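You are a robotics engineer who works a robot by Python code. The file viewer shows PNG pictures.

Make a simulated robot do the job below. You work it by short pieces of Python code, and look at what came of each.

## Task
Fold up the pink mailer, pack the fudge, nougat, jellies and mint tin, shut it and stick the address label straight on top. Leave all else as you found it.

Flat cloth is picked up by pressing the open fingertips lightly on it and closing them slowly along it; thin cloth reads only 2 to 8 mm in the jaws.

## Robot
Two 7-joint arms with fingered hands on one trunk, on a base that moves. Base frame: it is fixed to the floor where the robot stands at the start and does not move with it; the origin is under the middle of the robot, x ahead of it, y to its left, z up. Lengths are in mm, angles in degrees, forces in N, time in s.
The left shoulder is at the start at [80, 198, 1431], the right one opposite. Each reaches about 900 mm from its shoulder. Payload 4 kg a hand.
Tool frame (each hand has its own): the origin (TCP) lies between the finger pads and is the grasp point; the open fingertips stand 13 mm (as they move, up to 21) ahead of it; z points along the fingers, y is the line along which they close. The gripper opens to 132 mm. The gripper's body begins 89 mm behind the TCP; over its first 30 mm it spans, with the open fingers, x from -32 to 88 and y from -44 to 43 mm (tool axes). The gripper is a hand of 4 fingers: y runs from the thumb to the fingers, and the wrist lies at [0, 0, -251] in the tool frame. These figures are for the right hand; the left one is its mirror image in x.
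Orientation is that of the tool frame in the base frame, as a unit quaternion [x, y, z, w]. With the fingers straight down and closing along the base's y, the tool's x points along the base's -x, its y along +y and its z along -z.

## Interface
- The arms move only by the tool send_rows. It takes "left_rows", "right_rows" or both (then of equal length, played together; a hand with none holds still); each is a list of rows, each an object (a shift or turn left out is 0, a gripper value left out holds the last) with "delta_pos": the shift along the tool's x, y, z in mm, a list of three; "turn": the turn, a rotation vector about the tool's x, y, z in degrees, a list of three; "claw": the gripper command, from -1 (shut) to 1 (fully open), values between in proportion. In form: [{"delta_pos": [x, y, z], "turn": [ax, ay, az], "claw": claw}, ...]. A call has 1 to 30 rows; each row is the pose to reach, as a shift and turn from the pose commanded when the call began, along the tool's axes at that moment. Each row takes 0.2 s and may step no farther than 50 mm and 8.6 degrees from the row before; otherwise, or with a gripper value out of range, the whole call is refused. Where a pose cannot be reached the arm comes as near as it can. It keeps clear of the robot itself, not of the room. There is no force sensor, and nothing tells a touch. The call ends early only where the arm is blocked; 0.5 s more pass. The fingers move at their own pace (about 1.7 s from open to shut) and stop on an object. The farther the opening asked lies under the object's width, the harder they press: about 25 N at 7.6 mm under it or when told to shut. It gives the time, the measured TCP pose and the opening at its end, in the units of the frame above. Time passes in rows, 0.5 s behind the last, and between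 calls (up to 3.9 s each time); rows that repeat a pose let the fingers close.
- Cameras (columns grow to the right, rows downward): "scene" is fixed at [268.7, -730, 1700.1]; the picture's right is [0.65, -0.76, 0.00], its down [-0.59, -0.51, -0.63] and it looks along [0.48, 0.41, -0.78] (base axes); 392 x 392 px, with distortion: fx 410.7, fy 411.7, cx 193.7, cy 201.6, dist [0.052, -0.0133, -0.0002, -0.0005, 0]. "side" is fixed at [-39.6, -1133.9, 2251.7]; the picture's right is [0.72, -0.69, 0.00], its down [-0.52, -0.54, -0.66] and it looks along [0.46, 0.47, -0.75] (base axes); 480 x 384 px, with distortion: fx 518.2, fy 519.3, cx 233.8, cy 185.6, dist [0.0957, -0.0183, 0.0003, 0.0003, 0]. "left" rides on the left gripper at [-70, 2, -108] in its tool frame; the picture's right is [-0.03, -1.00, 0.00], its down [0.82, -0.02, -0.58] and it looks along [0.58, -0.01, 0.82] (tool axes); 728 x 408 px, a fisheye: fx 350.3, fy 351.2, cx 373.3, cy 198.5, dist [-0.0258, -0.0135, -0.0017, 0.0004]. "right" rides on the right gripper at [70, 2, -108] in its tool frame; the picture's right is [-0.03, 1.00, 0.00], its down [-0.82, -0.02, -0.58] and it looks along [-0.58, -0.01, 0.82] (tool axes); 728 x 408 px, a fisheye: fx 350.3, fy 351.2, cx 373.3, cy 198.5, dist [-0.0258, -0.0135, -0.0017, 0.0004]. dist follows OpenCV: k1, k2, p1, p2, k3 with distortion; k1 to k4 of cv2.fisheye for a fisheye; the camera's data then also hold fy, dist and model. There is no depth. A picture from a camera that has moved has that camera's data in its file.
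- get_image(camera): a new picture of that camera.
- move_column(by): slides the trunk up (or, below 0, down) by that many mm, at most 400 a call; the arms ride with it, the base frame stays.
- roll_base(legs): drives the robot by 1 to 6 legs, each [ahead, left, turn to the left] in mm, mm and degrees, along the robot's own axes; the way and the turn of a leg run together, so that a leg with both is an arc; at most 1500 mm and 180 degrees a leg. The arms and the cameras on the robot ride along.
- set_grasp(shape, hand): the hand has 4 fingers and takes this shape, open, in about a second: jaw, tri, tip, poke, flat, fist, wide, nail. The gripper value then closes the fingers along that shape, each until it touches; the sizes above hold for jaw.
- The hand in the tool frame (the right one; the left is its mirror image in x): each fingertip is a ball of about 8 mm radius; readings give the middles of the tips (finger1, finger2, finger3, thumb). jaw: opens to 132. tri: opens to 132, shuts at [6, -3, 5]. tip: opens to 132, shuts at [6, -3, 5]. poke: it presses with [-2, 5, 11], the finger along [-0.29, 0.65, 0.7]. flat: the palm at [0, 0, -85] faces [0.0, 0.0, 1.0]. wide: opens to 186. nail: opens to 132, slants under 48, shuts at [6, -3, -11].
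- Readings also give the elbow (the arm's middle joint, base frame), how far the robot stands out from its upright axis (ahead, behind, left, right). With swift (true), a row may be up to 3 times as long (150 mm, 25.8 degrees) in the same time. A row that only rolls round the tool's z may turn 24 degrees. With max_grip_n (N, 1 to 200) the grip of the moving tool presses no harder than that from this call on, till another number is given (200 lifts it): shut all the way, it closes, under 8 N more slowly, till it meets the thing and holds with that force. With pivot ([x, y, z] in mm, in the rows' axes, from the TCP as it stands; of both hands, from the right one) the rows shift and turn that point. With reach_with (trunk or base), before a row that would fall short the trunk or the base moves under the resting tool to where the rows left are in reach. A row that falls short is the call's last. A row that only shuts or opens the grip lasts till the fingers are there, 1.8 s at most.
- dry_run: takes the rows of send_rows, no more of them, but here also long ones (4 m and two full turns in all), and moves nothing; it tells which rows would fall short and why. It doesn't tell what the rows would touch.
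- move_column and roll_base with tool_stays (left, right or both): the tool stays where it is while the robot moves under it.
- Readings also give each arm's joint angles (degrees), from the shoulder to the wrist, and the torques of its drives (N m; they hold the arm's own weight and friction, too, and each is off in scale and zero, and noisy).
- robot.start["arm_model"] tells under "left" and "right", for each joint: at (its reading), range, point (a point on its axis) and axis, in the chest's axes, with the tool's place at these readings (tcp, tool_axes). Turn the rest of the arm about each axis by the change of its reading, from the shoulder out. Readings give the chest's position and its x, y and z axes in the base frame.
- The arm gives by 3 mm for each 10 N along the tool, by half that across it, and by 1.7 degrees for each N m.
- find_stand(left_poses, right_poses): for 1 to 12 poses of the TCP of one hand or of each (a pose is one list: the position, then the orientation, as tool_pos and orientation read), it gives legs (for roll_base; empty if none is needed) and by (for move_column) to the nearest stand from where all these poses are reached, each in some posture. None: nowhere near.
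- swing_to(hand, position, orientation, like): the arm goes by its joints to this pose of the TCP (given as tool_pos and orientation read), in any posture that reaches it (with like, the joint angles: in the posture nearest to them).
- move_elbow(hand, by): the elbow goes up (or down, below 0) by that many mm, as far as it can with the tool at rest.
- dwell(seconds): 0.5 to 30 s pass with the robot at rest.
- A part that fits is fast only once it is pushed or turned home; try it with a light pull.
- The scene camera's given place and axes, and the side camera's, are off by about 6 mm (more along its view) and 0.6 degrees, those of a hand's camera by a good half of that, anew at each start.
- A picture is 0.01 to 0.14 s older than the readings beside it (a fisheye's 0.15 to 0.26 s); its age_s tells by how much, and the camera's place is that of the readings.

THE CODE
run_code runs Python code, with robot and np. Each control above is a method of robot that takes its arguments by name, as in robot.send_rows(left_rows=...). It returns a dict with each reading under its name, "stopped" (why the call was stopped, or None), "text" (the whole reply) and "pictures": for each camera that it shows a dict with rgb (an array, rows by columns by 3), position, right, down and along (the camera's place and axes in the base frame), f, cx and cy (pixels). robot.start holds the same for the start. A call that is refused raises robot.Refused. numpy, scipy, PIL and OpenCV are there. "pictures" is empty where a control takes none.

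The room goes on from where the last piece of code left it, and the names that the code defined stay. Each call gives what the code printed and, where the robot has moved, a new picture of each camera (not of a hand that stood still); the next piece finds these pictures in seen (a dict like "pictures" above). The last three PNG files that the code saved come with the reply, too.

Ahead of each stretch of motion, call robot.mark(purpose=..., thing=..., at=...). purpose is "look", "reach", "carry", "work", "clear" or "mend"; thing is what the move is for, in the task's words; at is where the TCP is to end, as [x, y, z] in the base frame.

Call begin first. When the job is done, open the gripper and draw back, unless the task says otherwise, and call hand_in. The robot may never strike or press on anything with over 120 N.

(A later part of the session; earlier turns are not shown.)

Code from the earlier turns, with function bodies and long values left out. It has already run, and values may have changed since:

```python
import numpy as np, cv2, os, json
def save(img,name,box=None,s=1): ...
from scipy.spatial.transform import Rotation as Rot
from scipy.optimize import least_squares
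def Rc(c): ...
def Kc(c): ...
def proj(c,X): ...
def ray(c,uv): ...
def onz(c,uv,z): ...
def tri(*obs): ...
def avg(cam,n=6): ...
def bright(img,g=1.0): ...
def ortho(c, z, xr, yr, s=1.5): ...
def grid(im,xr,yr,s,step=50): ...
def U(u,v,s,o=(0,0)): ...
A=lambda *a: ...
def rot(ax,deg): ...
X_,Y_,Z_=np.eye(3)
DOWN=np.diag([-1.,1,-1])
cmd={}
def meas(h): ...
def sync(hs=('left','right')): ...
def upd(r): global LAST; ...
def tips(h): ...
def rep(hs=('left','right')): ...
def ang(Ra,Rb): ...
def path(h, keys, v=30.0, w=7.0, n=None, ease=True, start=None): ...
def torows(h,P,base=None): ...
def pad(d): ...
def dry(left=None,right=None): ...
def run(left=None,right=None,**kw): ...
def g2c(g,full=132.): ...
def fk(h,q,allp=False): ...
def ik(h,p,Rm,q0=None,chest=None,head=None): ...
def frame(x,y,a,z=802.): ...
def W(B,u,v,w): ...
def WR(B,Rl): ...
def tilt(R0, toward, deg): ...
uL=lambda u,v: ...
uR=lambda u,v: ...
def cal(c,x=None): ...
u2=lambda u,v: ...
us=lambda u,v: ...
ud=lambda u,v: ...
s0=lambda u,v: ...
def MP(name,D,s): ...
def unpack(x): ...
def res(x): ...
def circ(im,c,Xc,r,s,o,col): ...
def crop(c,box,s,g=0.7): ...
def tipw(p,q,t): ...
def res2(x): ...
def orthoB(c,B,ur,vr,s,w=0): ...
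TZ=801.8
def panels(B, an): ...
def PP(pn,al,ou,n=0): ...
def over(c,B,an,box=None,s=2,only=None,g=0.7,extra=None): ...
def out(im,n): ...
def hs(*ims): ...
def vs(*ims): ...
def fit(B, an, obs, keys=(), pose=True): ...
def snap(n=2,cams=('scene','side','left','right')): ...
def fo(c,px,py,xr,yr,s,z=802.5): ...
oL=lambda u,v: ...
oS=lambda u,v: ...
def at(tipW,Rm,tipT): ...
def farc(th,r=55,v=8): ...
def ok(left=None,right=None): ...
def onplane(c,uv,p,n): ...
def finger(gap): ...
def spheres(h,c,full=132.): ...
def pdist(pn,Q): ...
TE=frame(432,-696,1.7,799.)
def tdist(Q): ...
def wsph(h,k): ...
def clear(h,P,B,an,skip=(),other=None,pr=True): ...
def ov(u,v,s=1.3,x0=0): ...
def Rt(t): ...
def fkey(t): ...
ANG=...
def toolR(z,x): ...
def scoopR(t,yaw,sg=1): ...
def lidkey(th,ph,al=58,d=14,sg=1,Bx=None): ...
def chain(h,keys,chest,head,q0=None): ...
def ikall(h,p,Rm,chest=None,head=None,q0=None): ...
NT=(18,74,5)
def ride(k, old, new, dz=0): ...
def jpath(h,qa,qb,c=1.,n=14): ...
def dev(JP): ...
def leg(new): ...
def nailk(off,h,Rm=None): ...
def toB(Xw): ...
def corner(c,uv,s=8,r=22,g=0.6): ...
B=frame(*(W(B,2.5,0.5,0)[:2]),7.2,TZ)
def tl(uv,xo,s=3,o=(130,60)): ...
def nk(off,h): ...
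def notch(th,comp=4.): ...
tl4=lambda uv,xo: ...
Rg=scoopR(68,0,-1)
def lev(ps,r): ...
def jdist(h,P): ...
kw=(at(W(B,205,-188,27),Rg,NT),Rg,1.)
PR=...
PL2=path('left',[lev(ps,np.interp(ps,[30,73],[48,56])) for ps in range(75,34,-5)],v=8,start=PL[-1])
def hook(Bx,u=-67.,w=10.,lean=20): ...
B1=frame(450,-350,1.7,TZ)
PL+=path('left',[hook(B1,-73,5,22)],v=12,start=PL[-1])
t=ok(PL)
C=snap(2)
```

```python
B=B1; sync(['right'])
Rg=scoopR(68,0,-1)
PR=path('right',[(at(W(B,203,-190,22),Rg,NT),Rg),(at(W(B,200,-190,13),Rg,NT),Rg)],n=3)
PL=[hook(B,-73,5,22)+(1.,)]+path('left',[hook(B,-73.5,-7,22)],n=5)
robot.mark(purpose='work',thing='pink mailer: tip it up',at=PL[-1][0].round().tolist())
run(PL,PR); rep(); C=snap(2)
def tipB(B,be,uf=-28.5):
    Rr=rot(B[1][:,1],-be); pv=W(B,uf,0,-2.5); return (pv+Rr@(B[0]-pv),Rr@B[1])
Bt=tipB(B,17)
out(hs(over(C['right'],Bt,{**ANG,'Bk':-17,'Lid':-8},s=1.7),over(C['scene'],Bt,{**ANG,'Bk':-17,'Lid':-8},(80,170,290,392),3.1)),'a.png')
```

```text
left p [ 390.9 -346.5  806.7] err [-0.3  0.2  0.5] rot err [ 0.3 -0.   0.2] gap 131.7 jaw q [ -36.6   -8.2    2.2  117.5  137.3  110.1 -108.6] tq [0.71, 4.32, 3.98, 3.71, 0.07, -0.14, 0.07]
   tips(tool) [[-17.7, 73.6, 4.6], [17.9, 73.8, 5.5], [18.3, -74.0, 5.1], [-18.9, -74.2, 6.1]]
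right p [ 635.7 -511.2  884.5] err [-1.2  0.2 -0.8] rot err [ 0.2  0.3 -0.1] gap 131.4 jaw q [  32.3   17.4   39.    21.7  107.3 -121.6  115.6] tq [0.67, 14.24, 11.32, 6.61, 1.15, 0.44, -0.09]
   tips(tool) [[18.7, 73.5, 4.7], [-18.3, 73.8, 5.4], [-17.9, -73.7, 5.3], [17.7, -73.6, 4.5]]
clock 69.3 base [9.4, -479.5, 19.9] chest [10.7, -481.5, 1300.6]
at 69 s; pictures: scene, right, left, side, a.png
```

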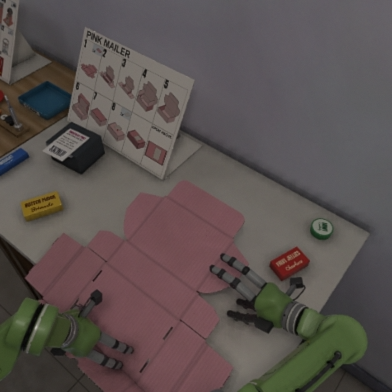

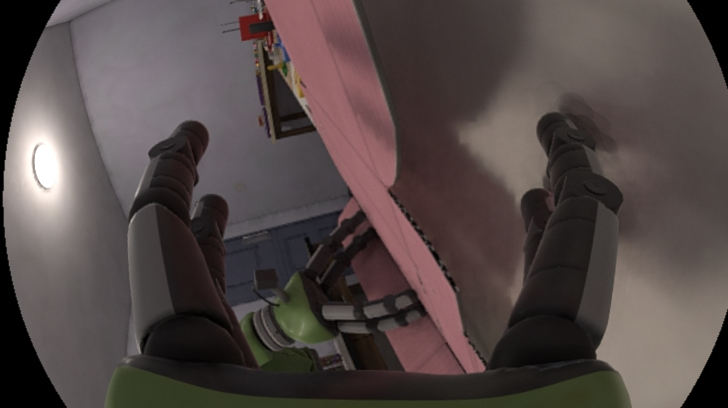

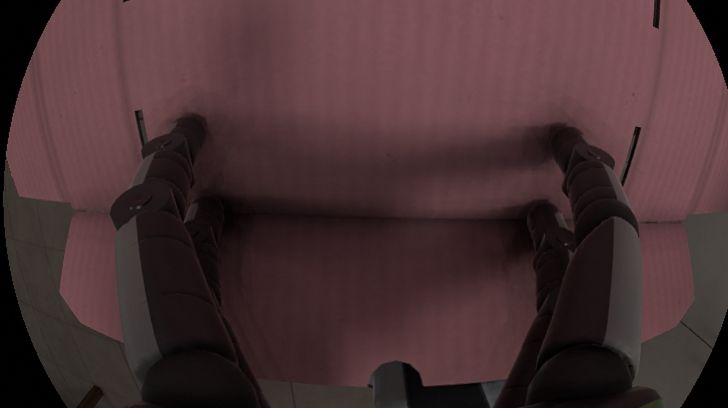

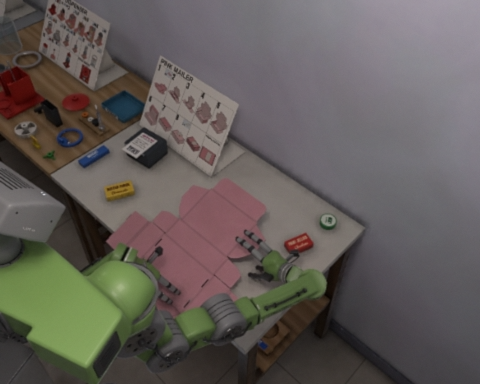

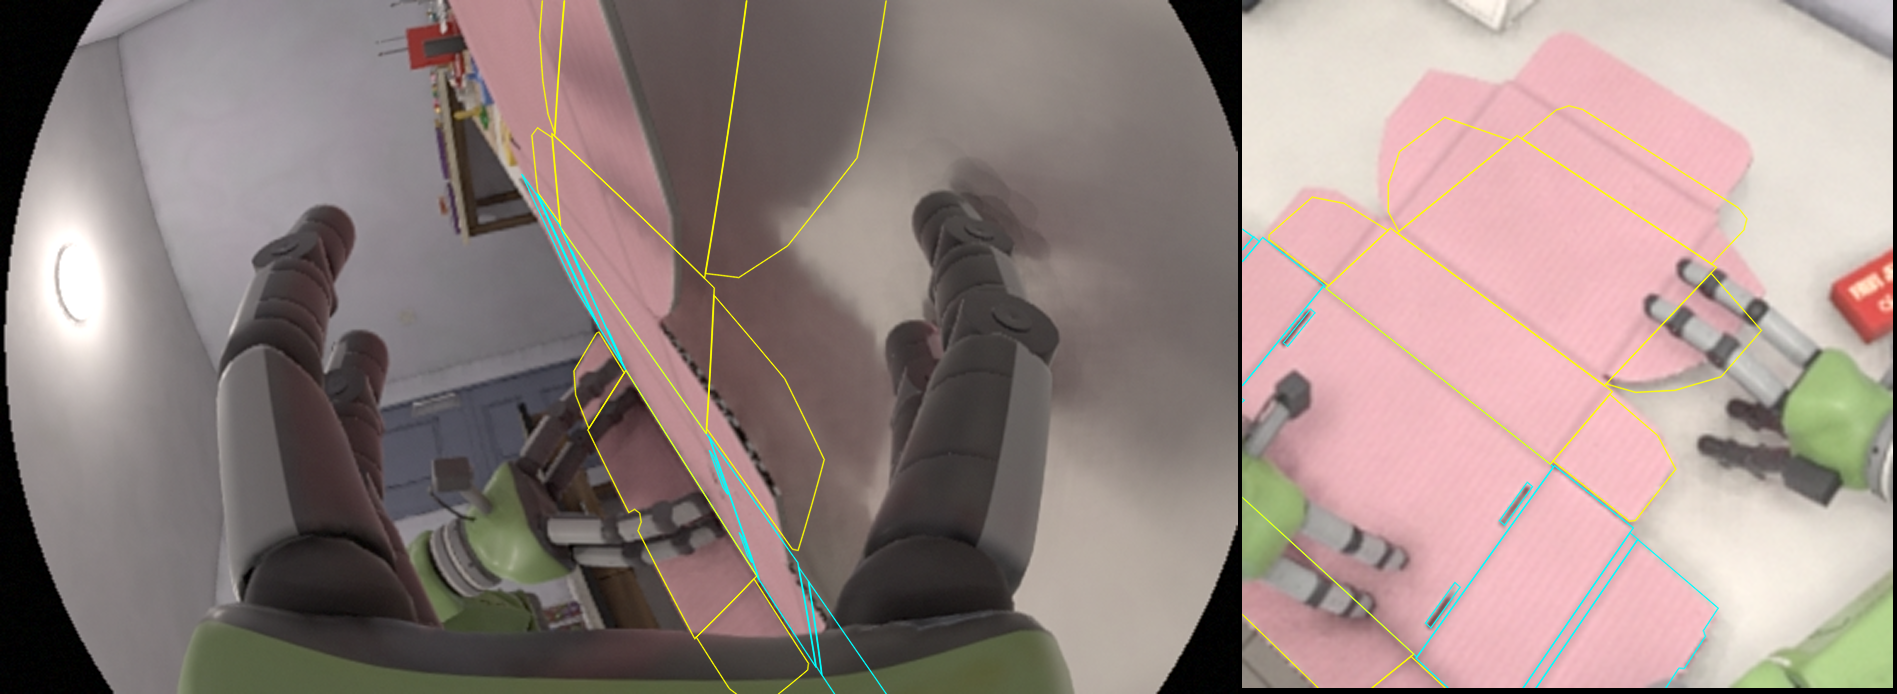

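```python
def fit3(B,an,obs,keys,free=(0,1,2,3,4,5)):
    def mk(x):
        Rr=Rot.from_rotvec(np.radians(x[3:6])).as_matrix(); a2=dict(an); a2.update(zip(keys,x[6:])); return (B[0]+x[:3],B[1]@Rr),a2
    x0=np.r_[np.zeros(6),[an[k] for k in keys]]; wt=np.r_[[0.05 if i in free else 20 for i in range(6)],np.full(len(keys),0.01)]
    def f(x):
        pn=panels(*mk(x)); return np.r_[np.concatenate([proj(cal(c),PP(pn[k],*q))-uv for c,uv,k,*q in obs]),(x-x0)*wt]
    s=least_squares(f,x0,loss='soft_l1'); B2,a2=mk(s.x)
    print('fit',s.x[:6],{k:round(float(a2[k]),1) for k in keys},'res',np.linalg.norm(s.fun[:2*len(obs)].reshape(-1,2),axis=1)); return B2,a2
so=lambda u,v:U(u-1242,v,3.1,(80,170)); ro=lambda u,v:U(u,v,1.7)
Bt,An=fit3(Bt,{**ANG,'Bk':-2,'Lid':-2},[(C['scene'],so(1428,70),'DL',121,61.5),(C['scene'],so(1510,82),'Lid',107.5,148),(C['scene'],so(1717,210),'Lid',-107.5,148),(C['scene'],so(1607,377),'Lid',-107.5,1),
 (C['scene'],so(1553,465),'base',-116,77.5),(C['scene'],so(1326,287),'base',116,77.5),(C['scene'],so(1456,584),'base',-111.5,-25),(C['scene'],so(1675,469),'BR',53,72),
 (C['right'],ro(673,228),'DR',65,61.5),(C['right'],ro(660,321),'Lid',-107.5,1),(C['right'],ro(778,497),'BR',53,72),
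 (C['left'],(140,110),'base',111.5,-25),(C['left'],(638,127),'base',-111.5,-25),(C['left'],(657,27),'base',-111.5,25)],['Bk','Lid','DR'])
print('tilt',np.degrees(np.arcsin(Bt[1][2,0])),toB(Bt[0]))
pn=panels(Bt,An); print(toB(PP(pn['Lid'],-100,55)))
out(hs(over(C['right'],Bt,An,s=1.7),over(C['scene'],Bt,An,(80,170,290,392),3.1)),'a.png')
```

```text
fit [-2.6 -2.8  2.1 -0.3 -3.9 -0. ] {'Bk': -11.2, 'Lid': 10.3, 'DR': 0.5} res [0.3 2.1 2.4 1.5 1.  1.1 1.7 0.5 0.1 9.8 0.8 0.5 1.  0.5]
tilt 20.854548793345455 [-4.7 -2.8 10.3]
[ 188.8 -102.9   68.7]
at 69 s; pictures: a.png
```

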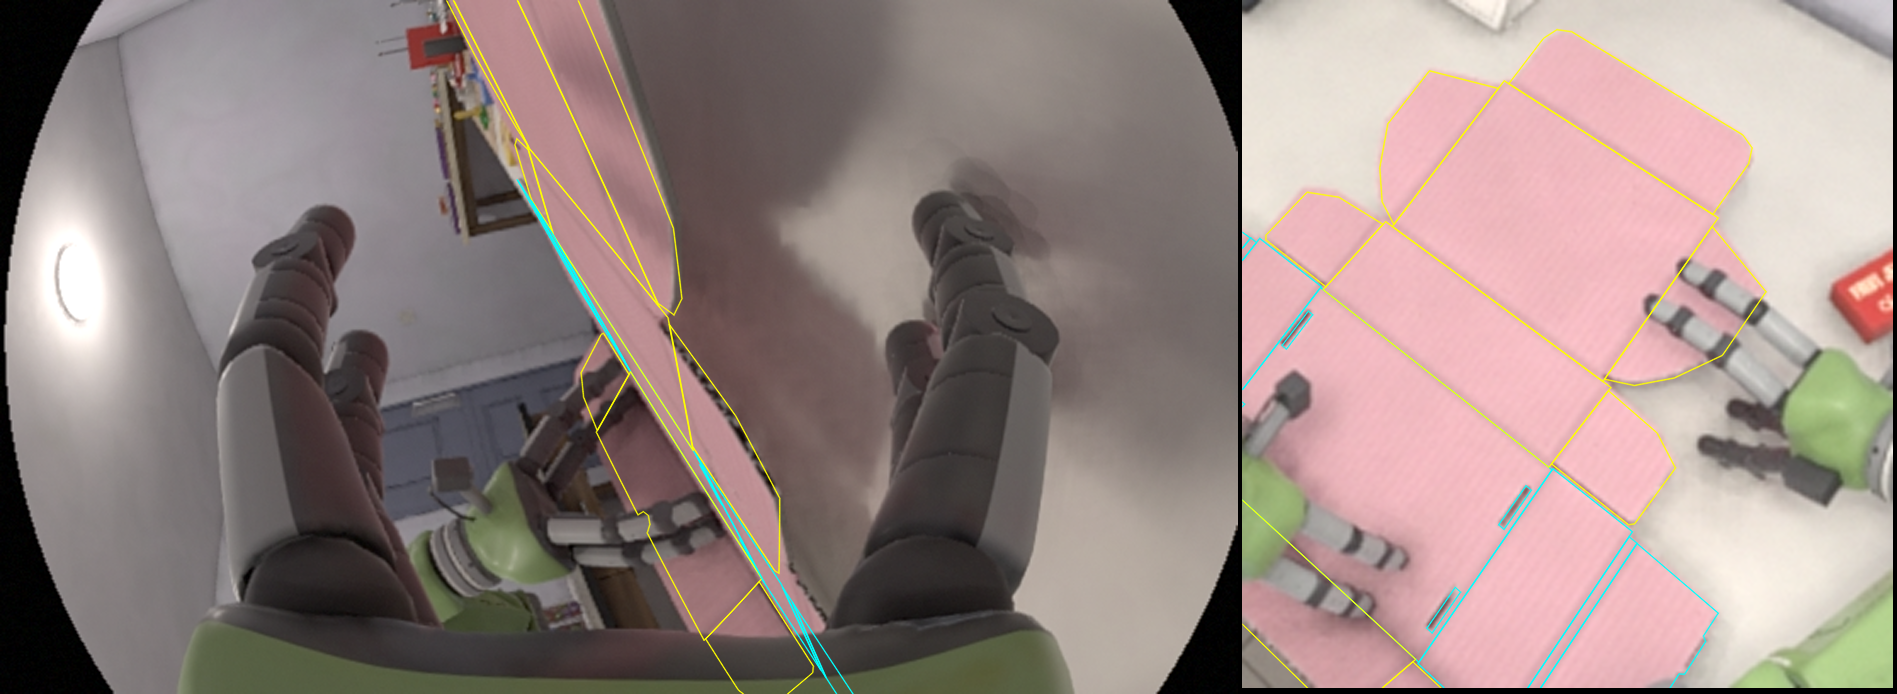

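```python
Bt,An=fit3(tipB(B,18),{**ANG,'Bk':-2,'Lid':-1},[(C['scene'],so(1428,70),'DL',121,61.5),(C['scene'],so(1510,82),'Lid',107.5,148),(C['scene'],so(1717,210),'Lid',-107.5,148),(C['scene'],so(1607,377),'Lid',-107.5,1),
 (C['scene'],so(1553,465),'base',-116,77.5),(C['scene'],so(1326,287),'base',116,77.5),(C['scene'],so(1456,584),'base',-111.5,-25),(C['scene'],so(1675,469),'BR',53,72),
 (C['right'],ro(673,228),'DR',65,61.5),(C['right'],ro(778,497),'BR',53,72),
 (C['left'],(140,110),'base',111.5,-25),(C['left'],(638,127),'base',-111.5,-25),(C['left'],(657,27),'base',-111.5,25)],['Bk'],free=(0,1,2,4,5))
pn=panels(Bt,An); Ld=pn['Lid']; print('tilt',np.degrees(np.arcsin(Bt[1][2,0])),'lid',np.degrees(np.arcsin(Ld[2][2])),toB(PP(Ld,-100,55)))
AL=55; EL=6
def grip(Ld,e=EL,v=-102):
    z=np.cos(np.radians(e))*Ld[1]-np.sin(np.radians(e))*Ld[3]; return PP(Ld,v,AL,-1.3)+np.tan(np.radians(e))*5*Ld[3],toolR(z,Ld[2])
sync(['right']); pg,Rgp=grip(Ld)
PR=path('right',[(pg+WR(B,A(-2,-25,9)),Rot.from_rotvec(Rot.from_matrix(Rgp@cmd['right'][1].T).as_rotvec()*0.6).as_matrix()@cmd['right'][1],0.45),(pg+A(0,0,1),Rgp,-0.3),(pg,Rgp,-1)],v=15,ease=False)
PR+=PR[-1:]*1
t=ok(None,PR); print(t); clear('right',PR,Bt,An)
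```

```text
fit [-2.  -3.4  0.4  0.   0.9 -0.1] {'Bk': 1.2} res [0.8 1.4 2.8 1.2 1.1 0.9 2.  0.6 0.7 1.8 0.2 1.2 3.6]
tilt 17.134615733611238 lid 17.30381311966204 [ 189.  -103.7   70.3]
every row is in reach
right table:10 table:13 table:17 table:15 table:14 DR:15 DR:8 DR:1 DR:-6 DR:-6
at 69 s; pictures: scene, side
```

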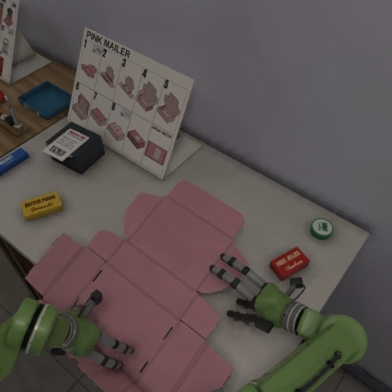

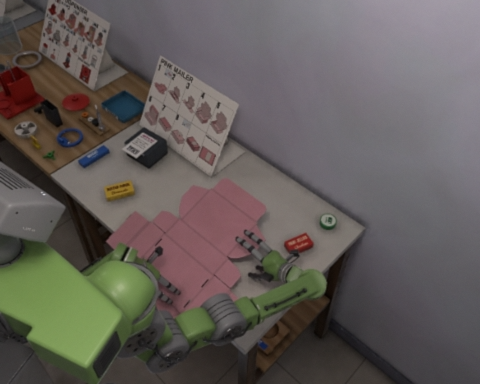

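```python
EL=2; pg,Rgp=grip(Ld)
PR=path('right',[(pg+WR(B,A(-2,-27,10)),Rot.from_rotvec(Rot.from_matrix(Rgp@cmd['right'][1].T).as_rotvec()*0.6).as_matrix()@cmd['right'][1],0.35),(pg+A(0,0,1),Rgp,-0.4),(pg,Rgp,-1)],v=15,ease=False)
PR+=PR[-1:]*1
t=ok(None,PR); print(t); clear('right',PR,Bt,An)
if t.startswith('every'):
    robot.mark(purpose='reach',thing="pink mailer's lid",at=pg.round().tolist())
    run(right=PR,max_grip_n=20); rep(); C=snap(2)
    out(hs(over(C['right'],Bt,An,s=1.7),over(C['scene'],Bt,An,(80,170,290,392),3.1)),'a.png')
```

```text
every row is in reach
right table:11 table:15 table:20 table:18 table:16 DR:14 DR:8 DR:1 DR:-6 DR:-6
left p [ 390.6 -346.3  806.7] err [-0.6  0.4  0.5] rot err [ 0.3 -0.   0.1] gap 131.6 jaw q [ -36.6   -8.2    2.2  117.5  137.4  110.1 -108.7] tq [1.16, 5.71, 4.36, 3.45, 0.06, -0.37, 0.15]
   tips(tool) [[-17.7, 73.6, 4.6], [17.9, 73.8, 5.5], [18.3, -74.0, 5.1], [-18.9, -74.2, 6.1]]
right p [ 642.2 -450.6  871.2] err [-0.1 -0.6 -0.2] rot err [-0.2 -0.1  0. ] gap 0.3 jaw q [  27.2   33.1   13.1   16.9  119.4 -114.5   82.7] tq [1.17, 15.93, 10.1, 5.8, 1.15, 0.32, -0.13]
   tips(tool) [[18.4, 7.0, 4.1], [-18.0, 6.1, 4.5], [-18.8, -6.4, 5.0], [17.9, -6.0, 4.4]]
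clock 73.2 base [9.4, -479.5, 19.9] chest [10.7, -481.2, 1300.6]
at 73 s; pictures: scene, right, side, a.png
```

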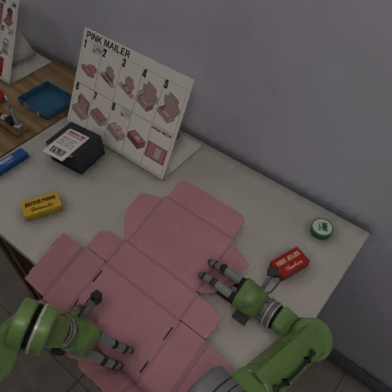

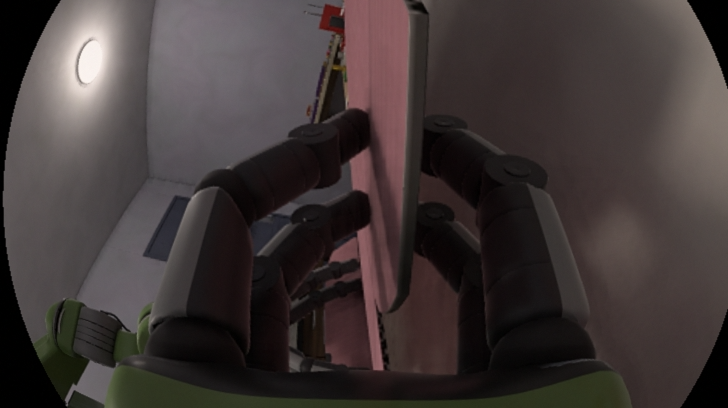

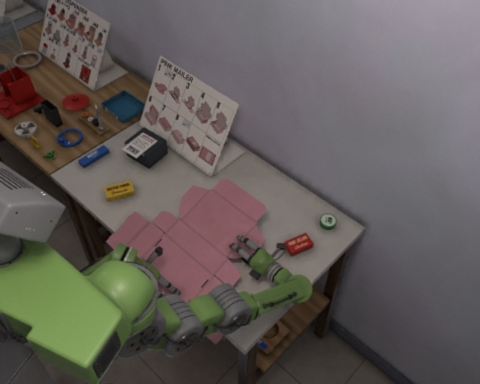

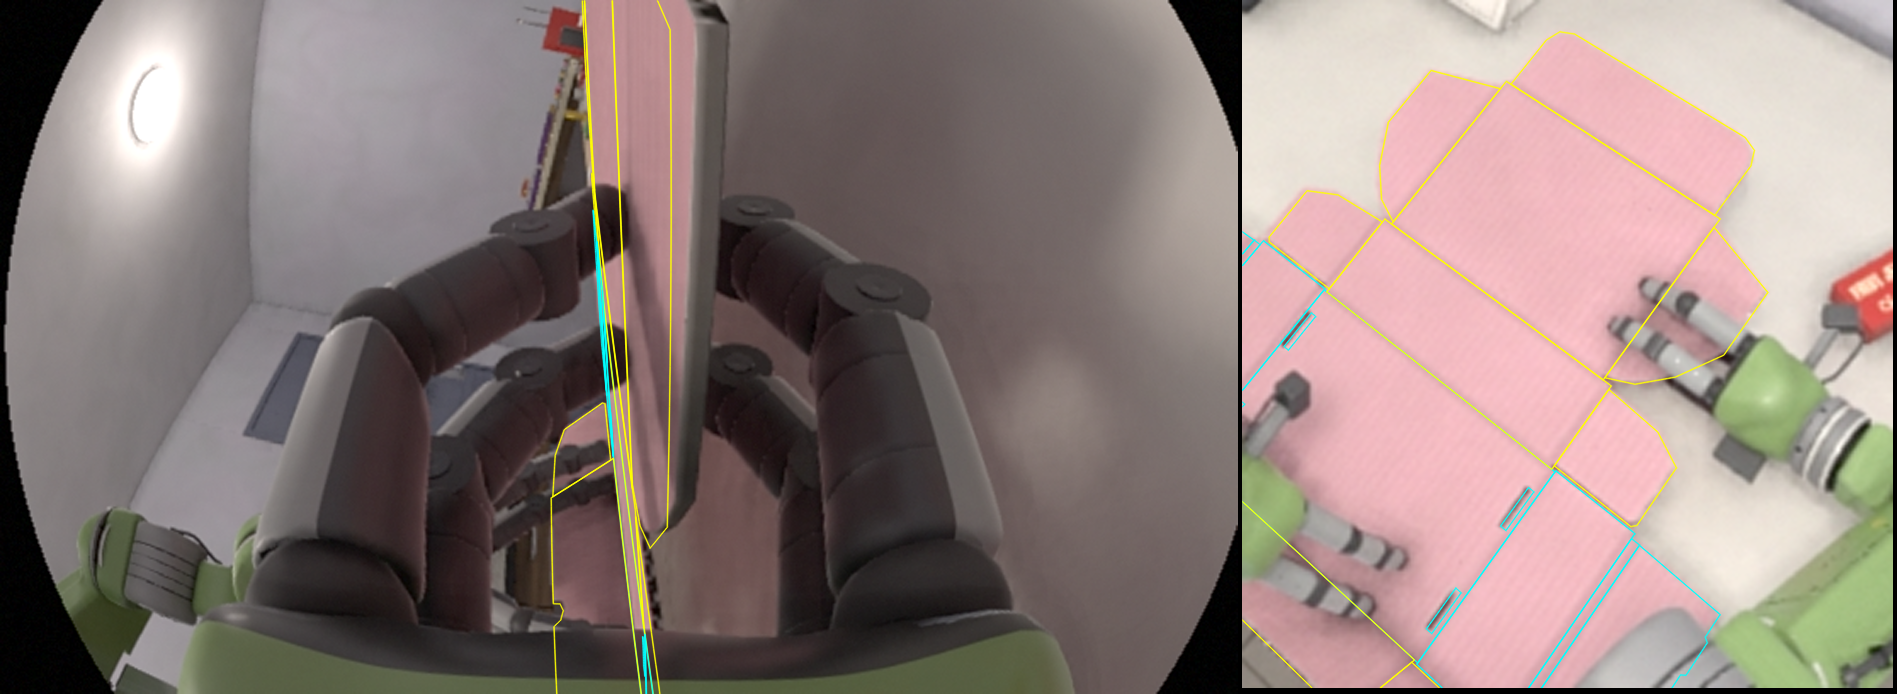

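```python
# flat pose of the base: turn it back about the table's edge
be=np.degrees(np.arcsin(Bt[1][2,0])); eu=TE[1][:,0]
uf=((TE[0]-Bt[0])@eu+2.5*Bt[1][:,2]@eu)/(Bt[1][:,0]@eu); pv=W(Bt,uf,0,-2.5); hd=np.degrees(np.arctan2(-Bt[1][0,1],Bt[1][1,1]))
B=frame(pv[0]-uf*np.cos(np.radians(hd)),pv[1]-uf*np.sin(np.radians(hd)),hd,TZ); print(uf,pv,B[0],hd)
pr,Rr=meas('right'); Ld=panels(Bt,An)['Lid']; Ml=np.c_[Ld[1],Ld[2],Ld[3]]; pin=Ml.T@(pr-Ld[0]); Rin=Ml.T@Rr; print(pin)
print(toB(tri((cal(C['right']),U(695,495,1.7)),(cal(C['scene']),so(1725,354)))[0]),toB(PP(panels(Bt,An)['DR'],65,61.5)))
def lk(th,Bx=None):
    Ld=panels(Bx or B,{**ANG,'Bk':th})['Lid']; M=np.c_[Ld[1],Ld[2],Ld[3]]; return (Ld[0]+M@pin,M@Rin,-1.)
def holdk(u,v,w,lean): Rm=WR(B,tilt(DOWN,X_,lean)); return (at(W(B,u,v,w),Rm,(18,0,5)),Rm)
PL=path('left',[holdk(-66,8,18,22),holdk(-35,10,27,28),holdk(-10,10,22,34),holdk(-8,10,3.5,35)],v=14)
PR=path('right',[lk(35)],n=6)
PR2=path('right',[lk(t) for t in range(40,104,7)],w=6.5,start=PR[-1])
PRa=PR+PR[-1:]*(len(PL)-len(PR))+PR2
print(len(PL),len(PRa),ok(PL,PRa)); clear('left',PL,B,{**ANG,'Bk':35}); clear('left',PL[-1:],B,{**ANG,'Bk':103},skip=('base',)); clear('right',PRa,B,{**ANG,'Bk':60},skip=('Lid','DR','Bk','Tk','BR'),other=PL)
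```

```text
-25.85890260610672 [ 421.9 -354.1  800.8] [ 447.7 -353.4  801.8] 1.6018878489481476
[-102.6   54.8   -0.9]
[ 204.6 -167.9   70. ] [ 201.2 -169.    73.3]
9 22 every row is in reach
left base:-8 base:2 base:12 base:17 base:19 base:17 base:13 base:1 base:-4
left table:-2
right table:32 table:32 table:32 table:32 table:33 table:33 table:33 table:33 table:33 table:35 table:42 table:51 table:58 table:63 table:66 IR:67 IR:67 IR:66 IR:65 IR:63 table:60 table:59
at 73 s; pictures: scene, side
```

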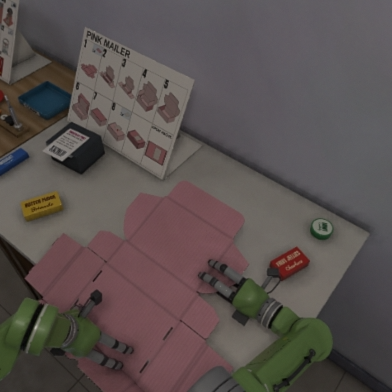

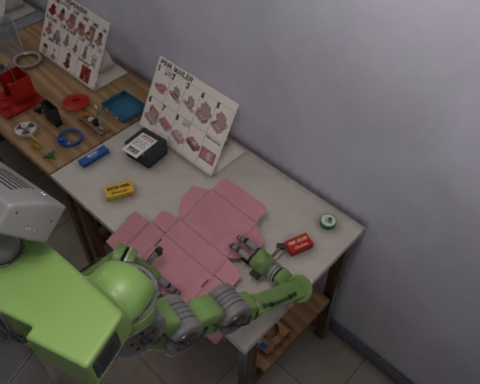

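```python
robot.mark(purpose='work',thing="pink mailer's back wall",at=PR2[-1][0].round().tolist())
run(PL,PR,max_grip_n=8); rep(); C=snap(2); ANG['Bk']=35
out(hs(over(C['left'],B,ANG,s=1.3),over(C['right'],B,ANG,s=1.3)),'a.png')
out(over(C['scene'],B,ANG,(10,170,290,392),4),'b.png')
```

```text
left p [ 452.5 -343.   829.5] err [1.2 0.3 9.8] rot err [-0.2 -0.3  0.2] gap 131.6 jaw q [ -35.5   -6.3    0.9  115.6  143.    91.  -100.2] tq [1.24, 0.74, -0.29, -0.79, 0.48, 1.15, 0.24]
   tips(tool) [[-17.7, 73.6, 4.6], [18.8, 74.3, 4.5], [18.3, -74.0, 5.1], [-18.9, -74.2, 6.1]]
right p [ 631.1 -451.4  873.6] err [ 0.1 -0.5  0.1] rot err [-0.3  0.1  0. ] gap 0.3 jaw q [  27.6   24.    18.2   25.4  120.6 -114.2   69.5] tq [1.03, 14.67, 11.17, 7.11, 1.57, 0.41, -0.16]
   tips(tool) [[18.9, 8.7, 5.3], [-18.0, 6.1, 4.5], [-18.3, -8.0, 6.0], [19.2, -5.9, 4.0]]
clock 75.6 base [9.4, -479.5, 19.9] chest [9.6, -480.5, 1300.8]
at 76 s; pictures: scene, right, left, side, a.png, b.png
```

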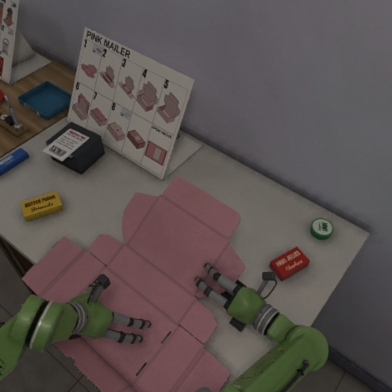

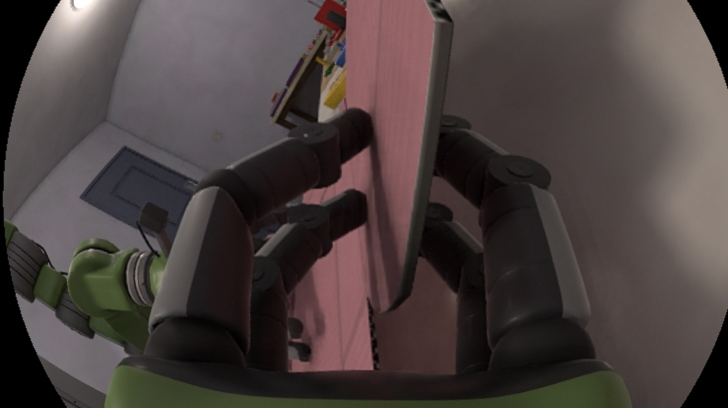

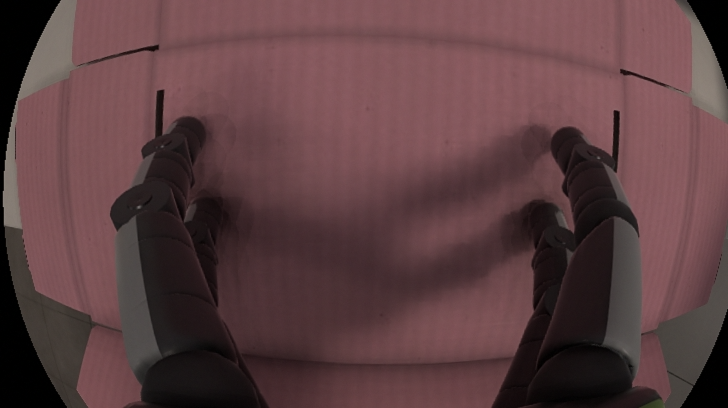

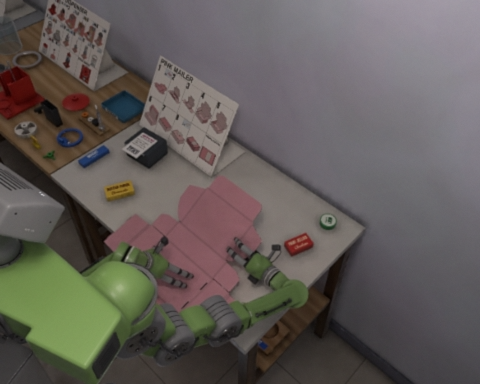

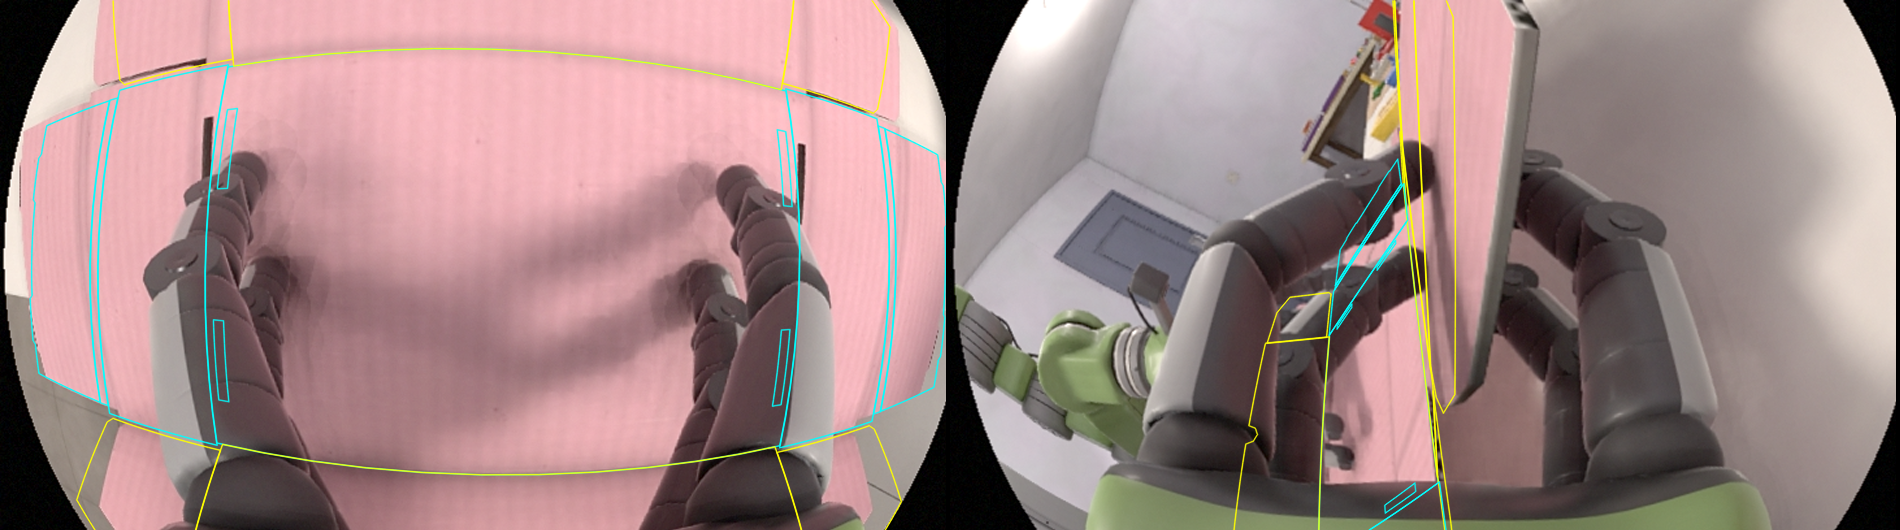

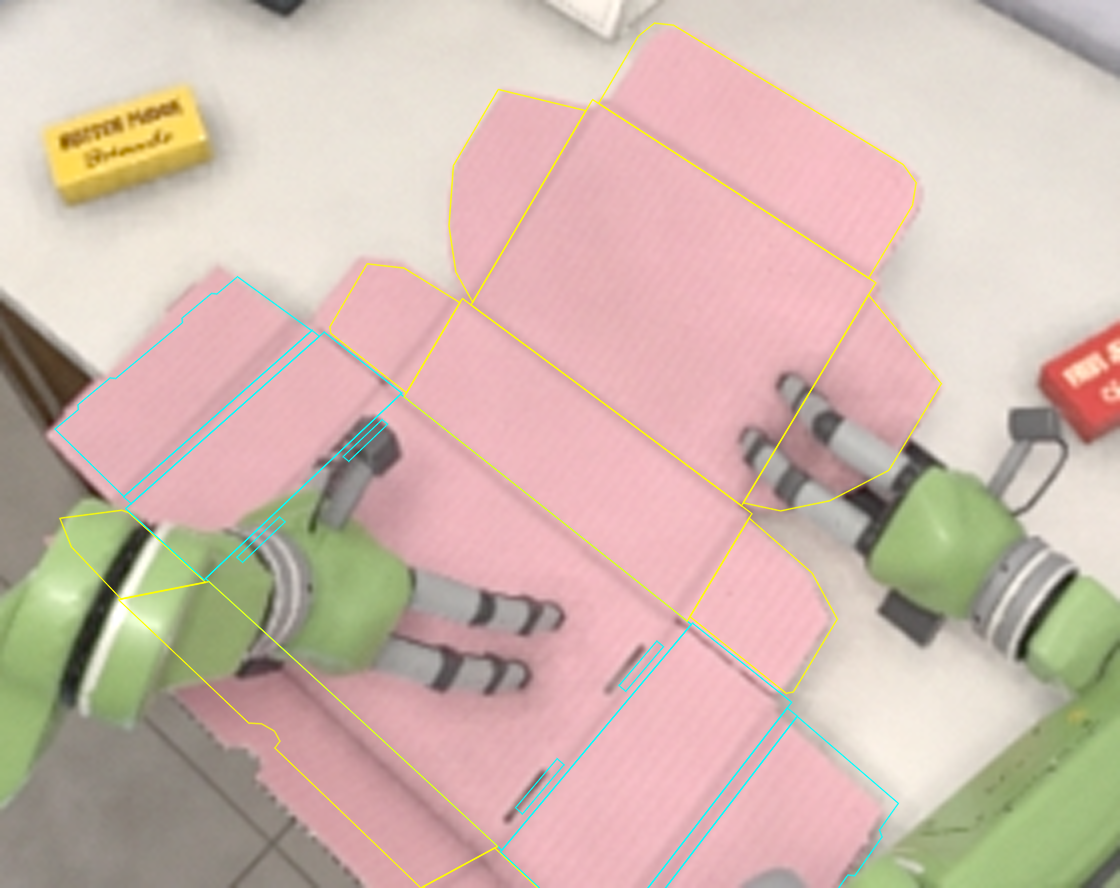

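```python
so=lambda u,v:U(u,v,4,(10,170))
ob=[(C['scene'],so(503,92),'DL',121,61.5),(C['scene'],so(598,104),'Lid',107.5,148),(C['scene'],so(872,293),'Lid',-107.5,148),(C['scene'],so(947,400),'DR',121,61.5),
 (C['scene'],so(680,620),'base',-116,77.5),(C['scene'],so(393,391),'base',116,77.5),(C['scene'],so(507,822),'base',-111.5,-57),(C['scene'],so(610,692),'base',-111.5,25),(C['scene'],so(360,258),'BL',53,72),(C['scene'],so(220,266),'IL',71,69),(C['scene'],so(47,435),'IL',-71,69),
 (C['left'],(160,90),'base',111.5,57),(C['left'],(617,111),'base',-111.5,57),(C['left'],(158,47),'base',116,77.5),(C['left'],(621,71),'base',-116,77.5),(C['right'],(369,298),'Bk',-115,70)]
Bt,An=fit3(tipB(B,12,-26),{**ANG,'Bk':10,'Lid':8},ob,['Bk','Lid'])
pn=panels(Bt,An); Ld=pn['Lid']; print('tilt',np.degrees(np.arcsin(Bt[1][2,0])),'lid',np.degrees(np.arcsin(Ld[2][2])),toB(Bt[0]),toB(PP(Ld,-102,55)),toB(meas('right')[0]))
print('fulcrum',((TE[0]-Bt[0])@eu+2.5*Bt[1][:,2]@eu)/(Bt[1][:,0]@eu),'left tips',(tips('left')-Bt[0])@Bt[1])
out(hs(over(C['right'],Bt,An,s=1.3),over(C['scene'],Bt,An,(10,170,290,392),3)),'a.png')
```

```text
fit [-6.6  0.6  1.2  0.2  3.6 -0.3] {'Bk': 11.3, 'Lid': 12.0} res [0.9 1.  3.  3.7 0.6 1.3 0.1 0.2 0.9 0.4 0.3 0.8 1.5 2.6 1.6 0.6]
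tilt 8.430722177788377 lid 31.80572468018092 [-7.7  0.8  6.6] [ 181.5 -102.5   70.5] [ 180.6 -103.1   71.8]
fulcrum -18.78010140367859 left tips [[ 32.7  83.5  22.3]
 [  0.1  83.7   5.9]
 [  2.4 -64.6   6.7]
 [ 36.  -64.3  22.6]]
at 76 s; pictures: a.png
```

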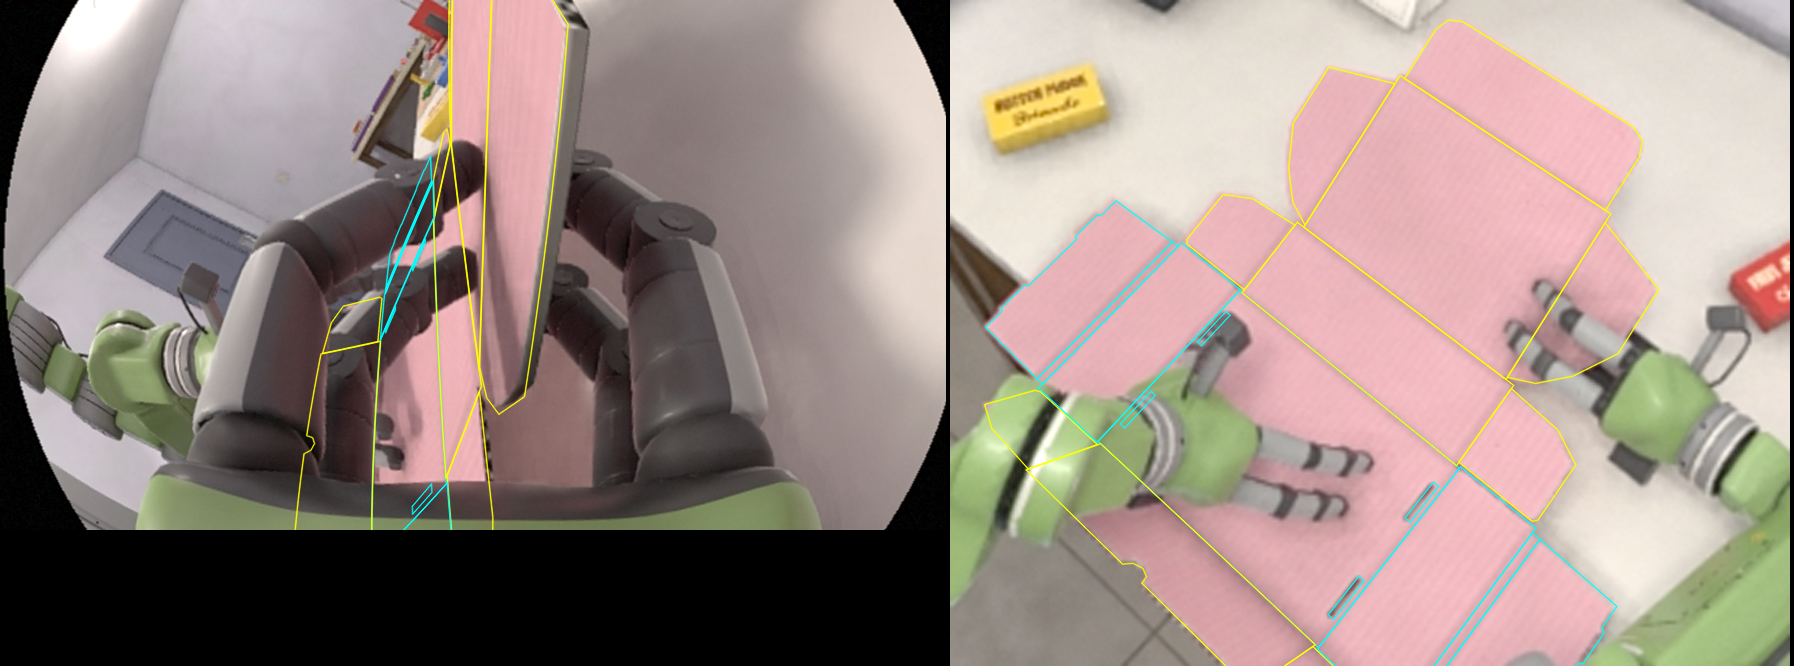

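```python
B=frame(*W(B,-6.5,0.8,0)[:2],1.4,TZ)
PR=path('right',[lk(t) for t in range(36,69,8)],w=6)
PL=path('left',[holdk(4,9,3.5,35)],n=len(PR))
print(ok(PL,PR))
robot.mark(purpose='work',thing="pink mailer's back wall",at=lk(103)[0].round().tolist())
run(PL,PR,max_grip_n=20); rep(); C=snap(2); ANG['Bk']=68
out(hs(over(C['left'],B,ANG,s=1.3),over(C['right'],B,ANG,s=1.3)),'a.png')
out(over(C['scene'],B,ANG,(10,140,290,392),3.5),'b.png')
```

```text
every row is in reach
left p [ 456.6 -344.   825.3] err [-0.2 -0.6  5.6] rot err [ 0.  -0.3  0. ] gap 131.9 jaw q [ -35.1   -5.3    0.7  114.3  143.6   90.3 -100.6] tq [1.76, 4.22, 3.0, 2.25, 0.35, -0.28, 0.06]
   tips(tool) [[-17.7, 73.6, 4.6], [18.1, 76.2, 4.3], [17.8, -75.5, 5.4], [-17.9, -73.4, 5.1]]
right p [ 569.6 -452.9  920.3] err [ 1.3 -0.6  1.7] rot err [-0.4 -0.6 -0.1] gap 0.3 jaw q [  29.3   -3.2   33.9   51.9  125.3 -116.    52.1] tq [-0.93, 8.88, 9.2, 6.36, 1.09, -0.04, -0.04]
   tips(tool) [[18.3, 7.1, 4.5], [-17.8, 6.8, 4.8], [-17.7, -6.1, 4.7], [18.5, -5.2, 4.6]]
clock 77.5 base [9.3, -479.5, 19.9] chest [9.6, -480.7, 1300.7]
at 77 s; pictures: scene, right, left, side, a.png, b.png
```

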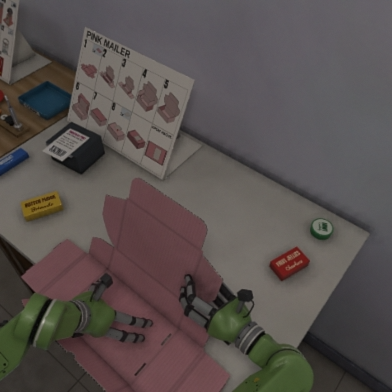

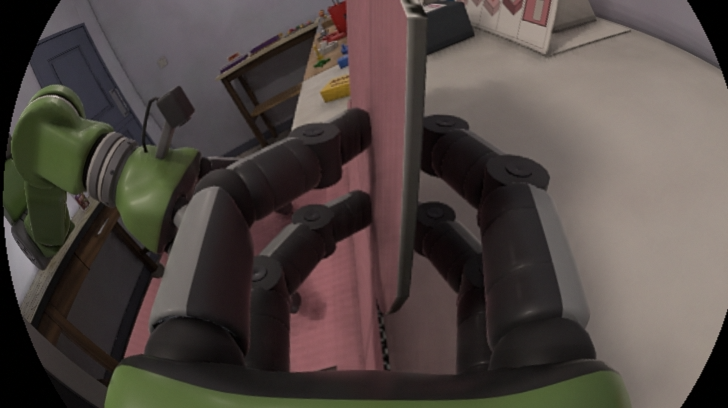

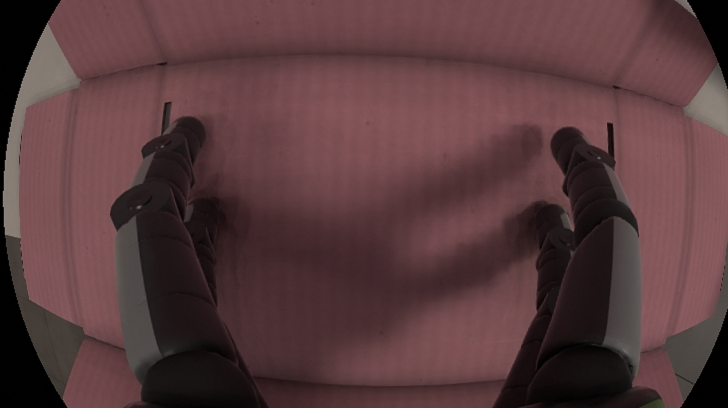

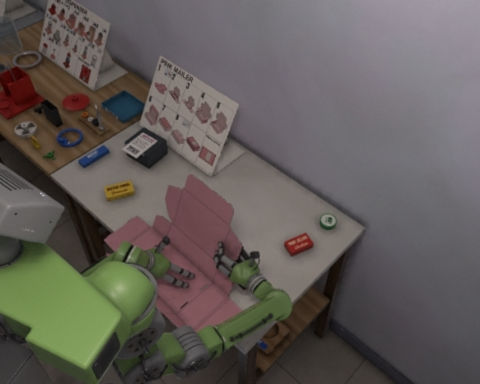

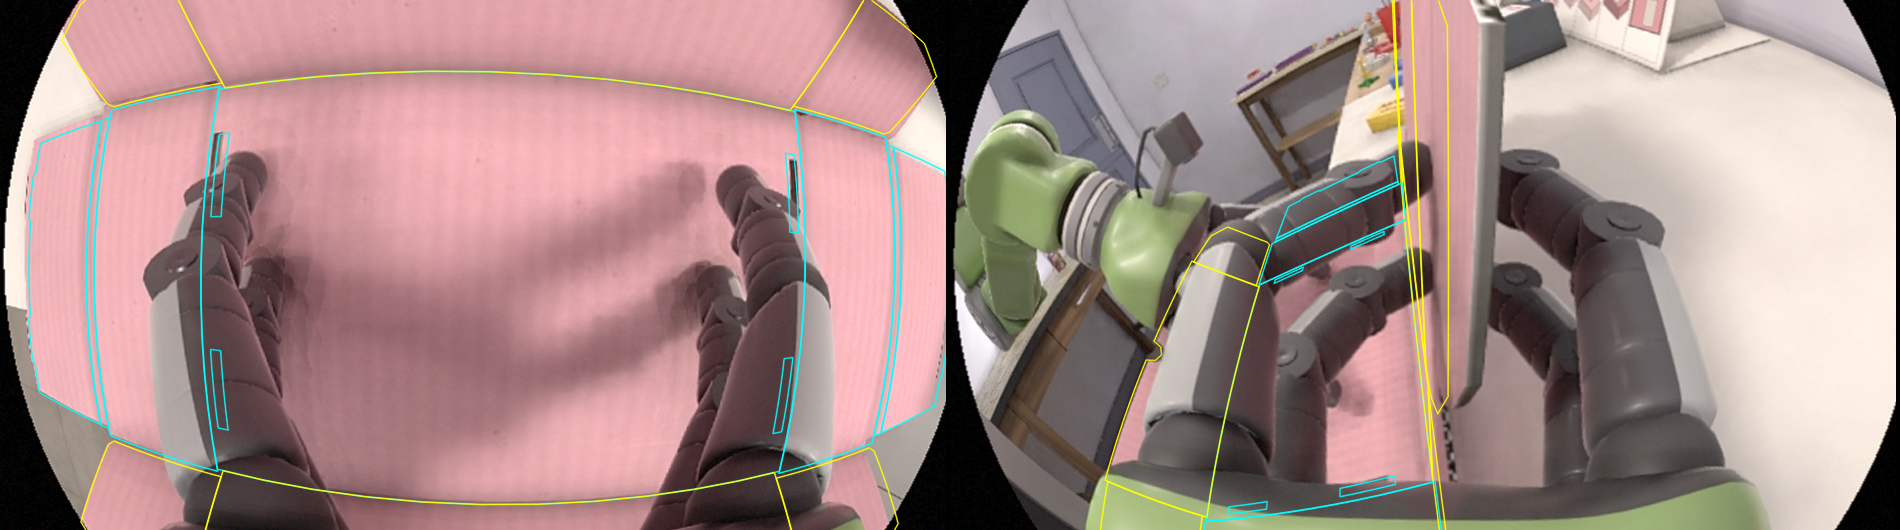

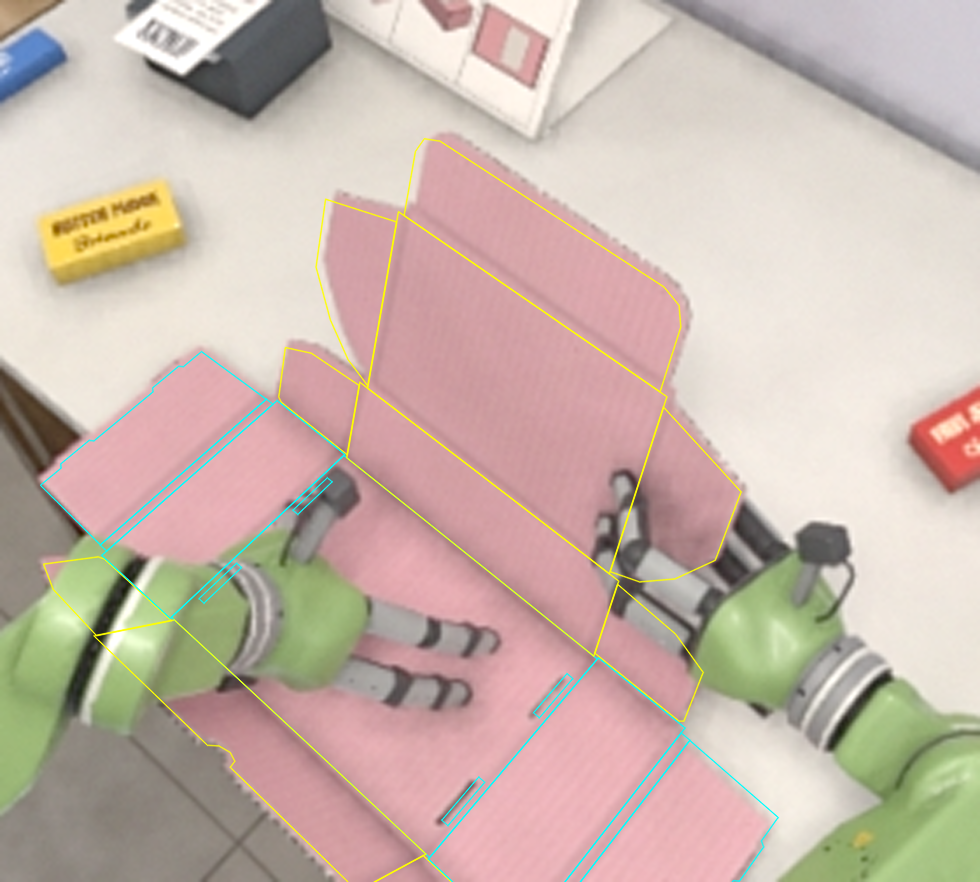

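```python
B=frame(*W(B,1,0.5,0)[:2],1.2,TZ)
PR=path('right',[lk(t) for t in range(76,101,8)],w=6.5)
PL0=[(cmd['left'][0],cmd['left'][1],1.)]*len(PR)
PL=path('left',[holdk(-4,25,26,35)+(0.8,),holdk(-20,140,48,28)+(-0.2,),holdk(-45,245,70,12)+(-1.,)],v=32)
PR3=path('right',[lk(t) for t in range(104,140,7)],w=6,start=PR[-1])
n0=len(PL)-4
PRa=PR+PR[-1:]*n0+PR3; PLa=PL0+PL; print(len(PRa),ok(PLa,PRa))
ths=[100]*n0+[ang(lk(100)[1],k[1])+100 for k in PR3]
print([clear('left',[PL[min(i,len(PL)-1)]],B,{**ANG,'Bk':t},pr=False)[0] for i,t in enumerate(ths)])
print([clear('right',[k],B,{**ANG,'Bk':t},skip=('Lid','DR'),pr=False)[0] for k,t in zip(PR3,ths[n0:])])
```

```text
21 every row is in reach
['base:2', 'base:18', 'base:26', 'Lid:25', 'Lid:23', 'DL:21', 'DL:20', 'DL:17', 'DL:34', 'DL:35', 'DL:32', 'DL:32', 'DL:33', 'DL:33', 'DL:34']
['Bk:27', 'Bk:27', 'Bk:27', 'Bk:27', 'Bk:27', 'table:19', 'table:10', 'table:7']
at 77 s; pictures: scene, side
```

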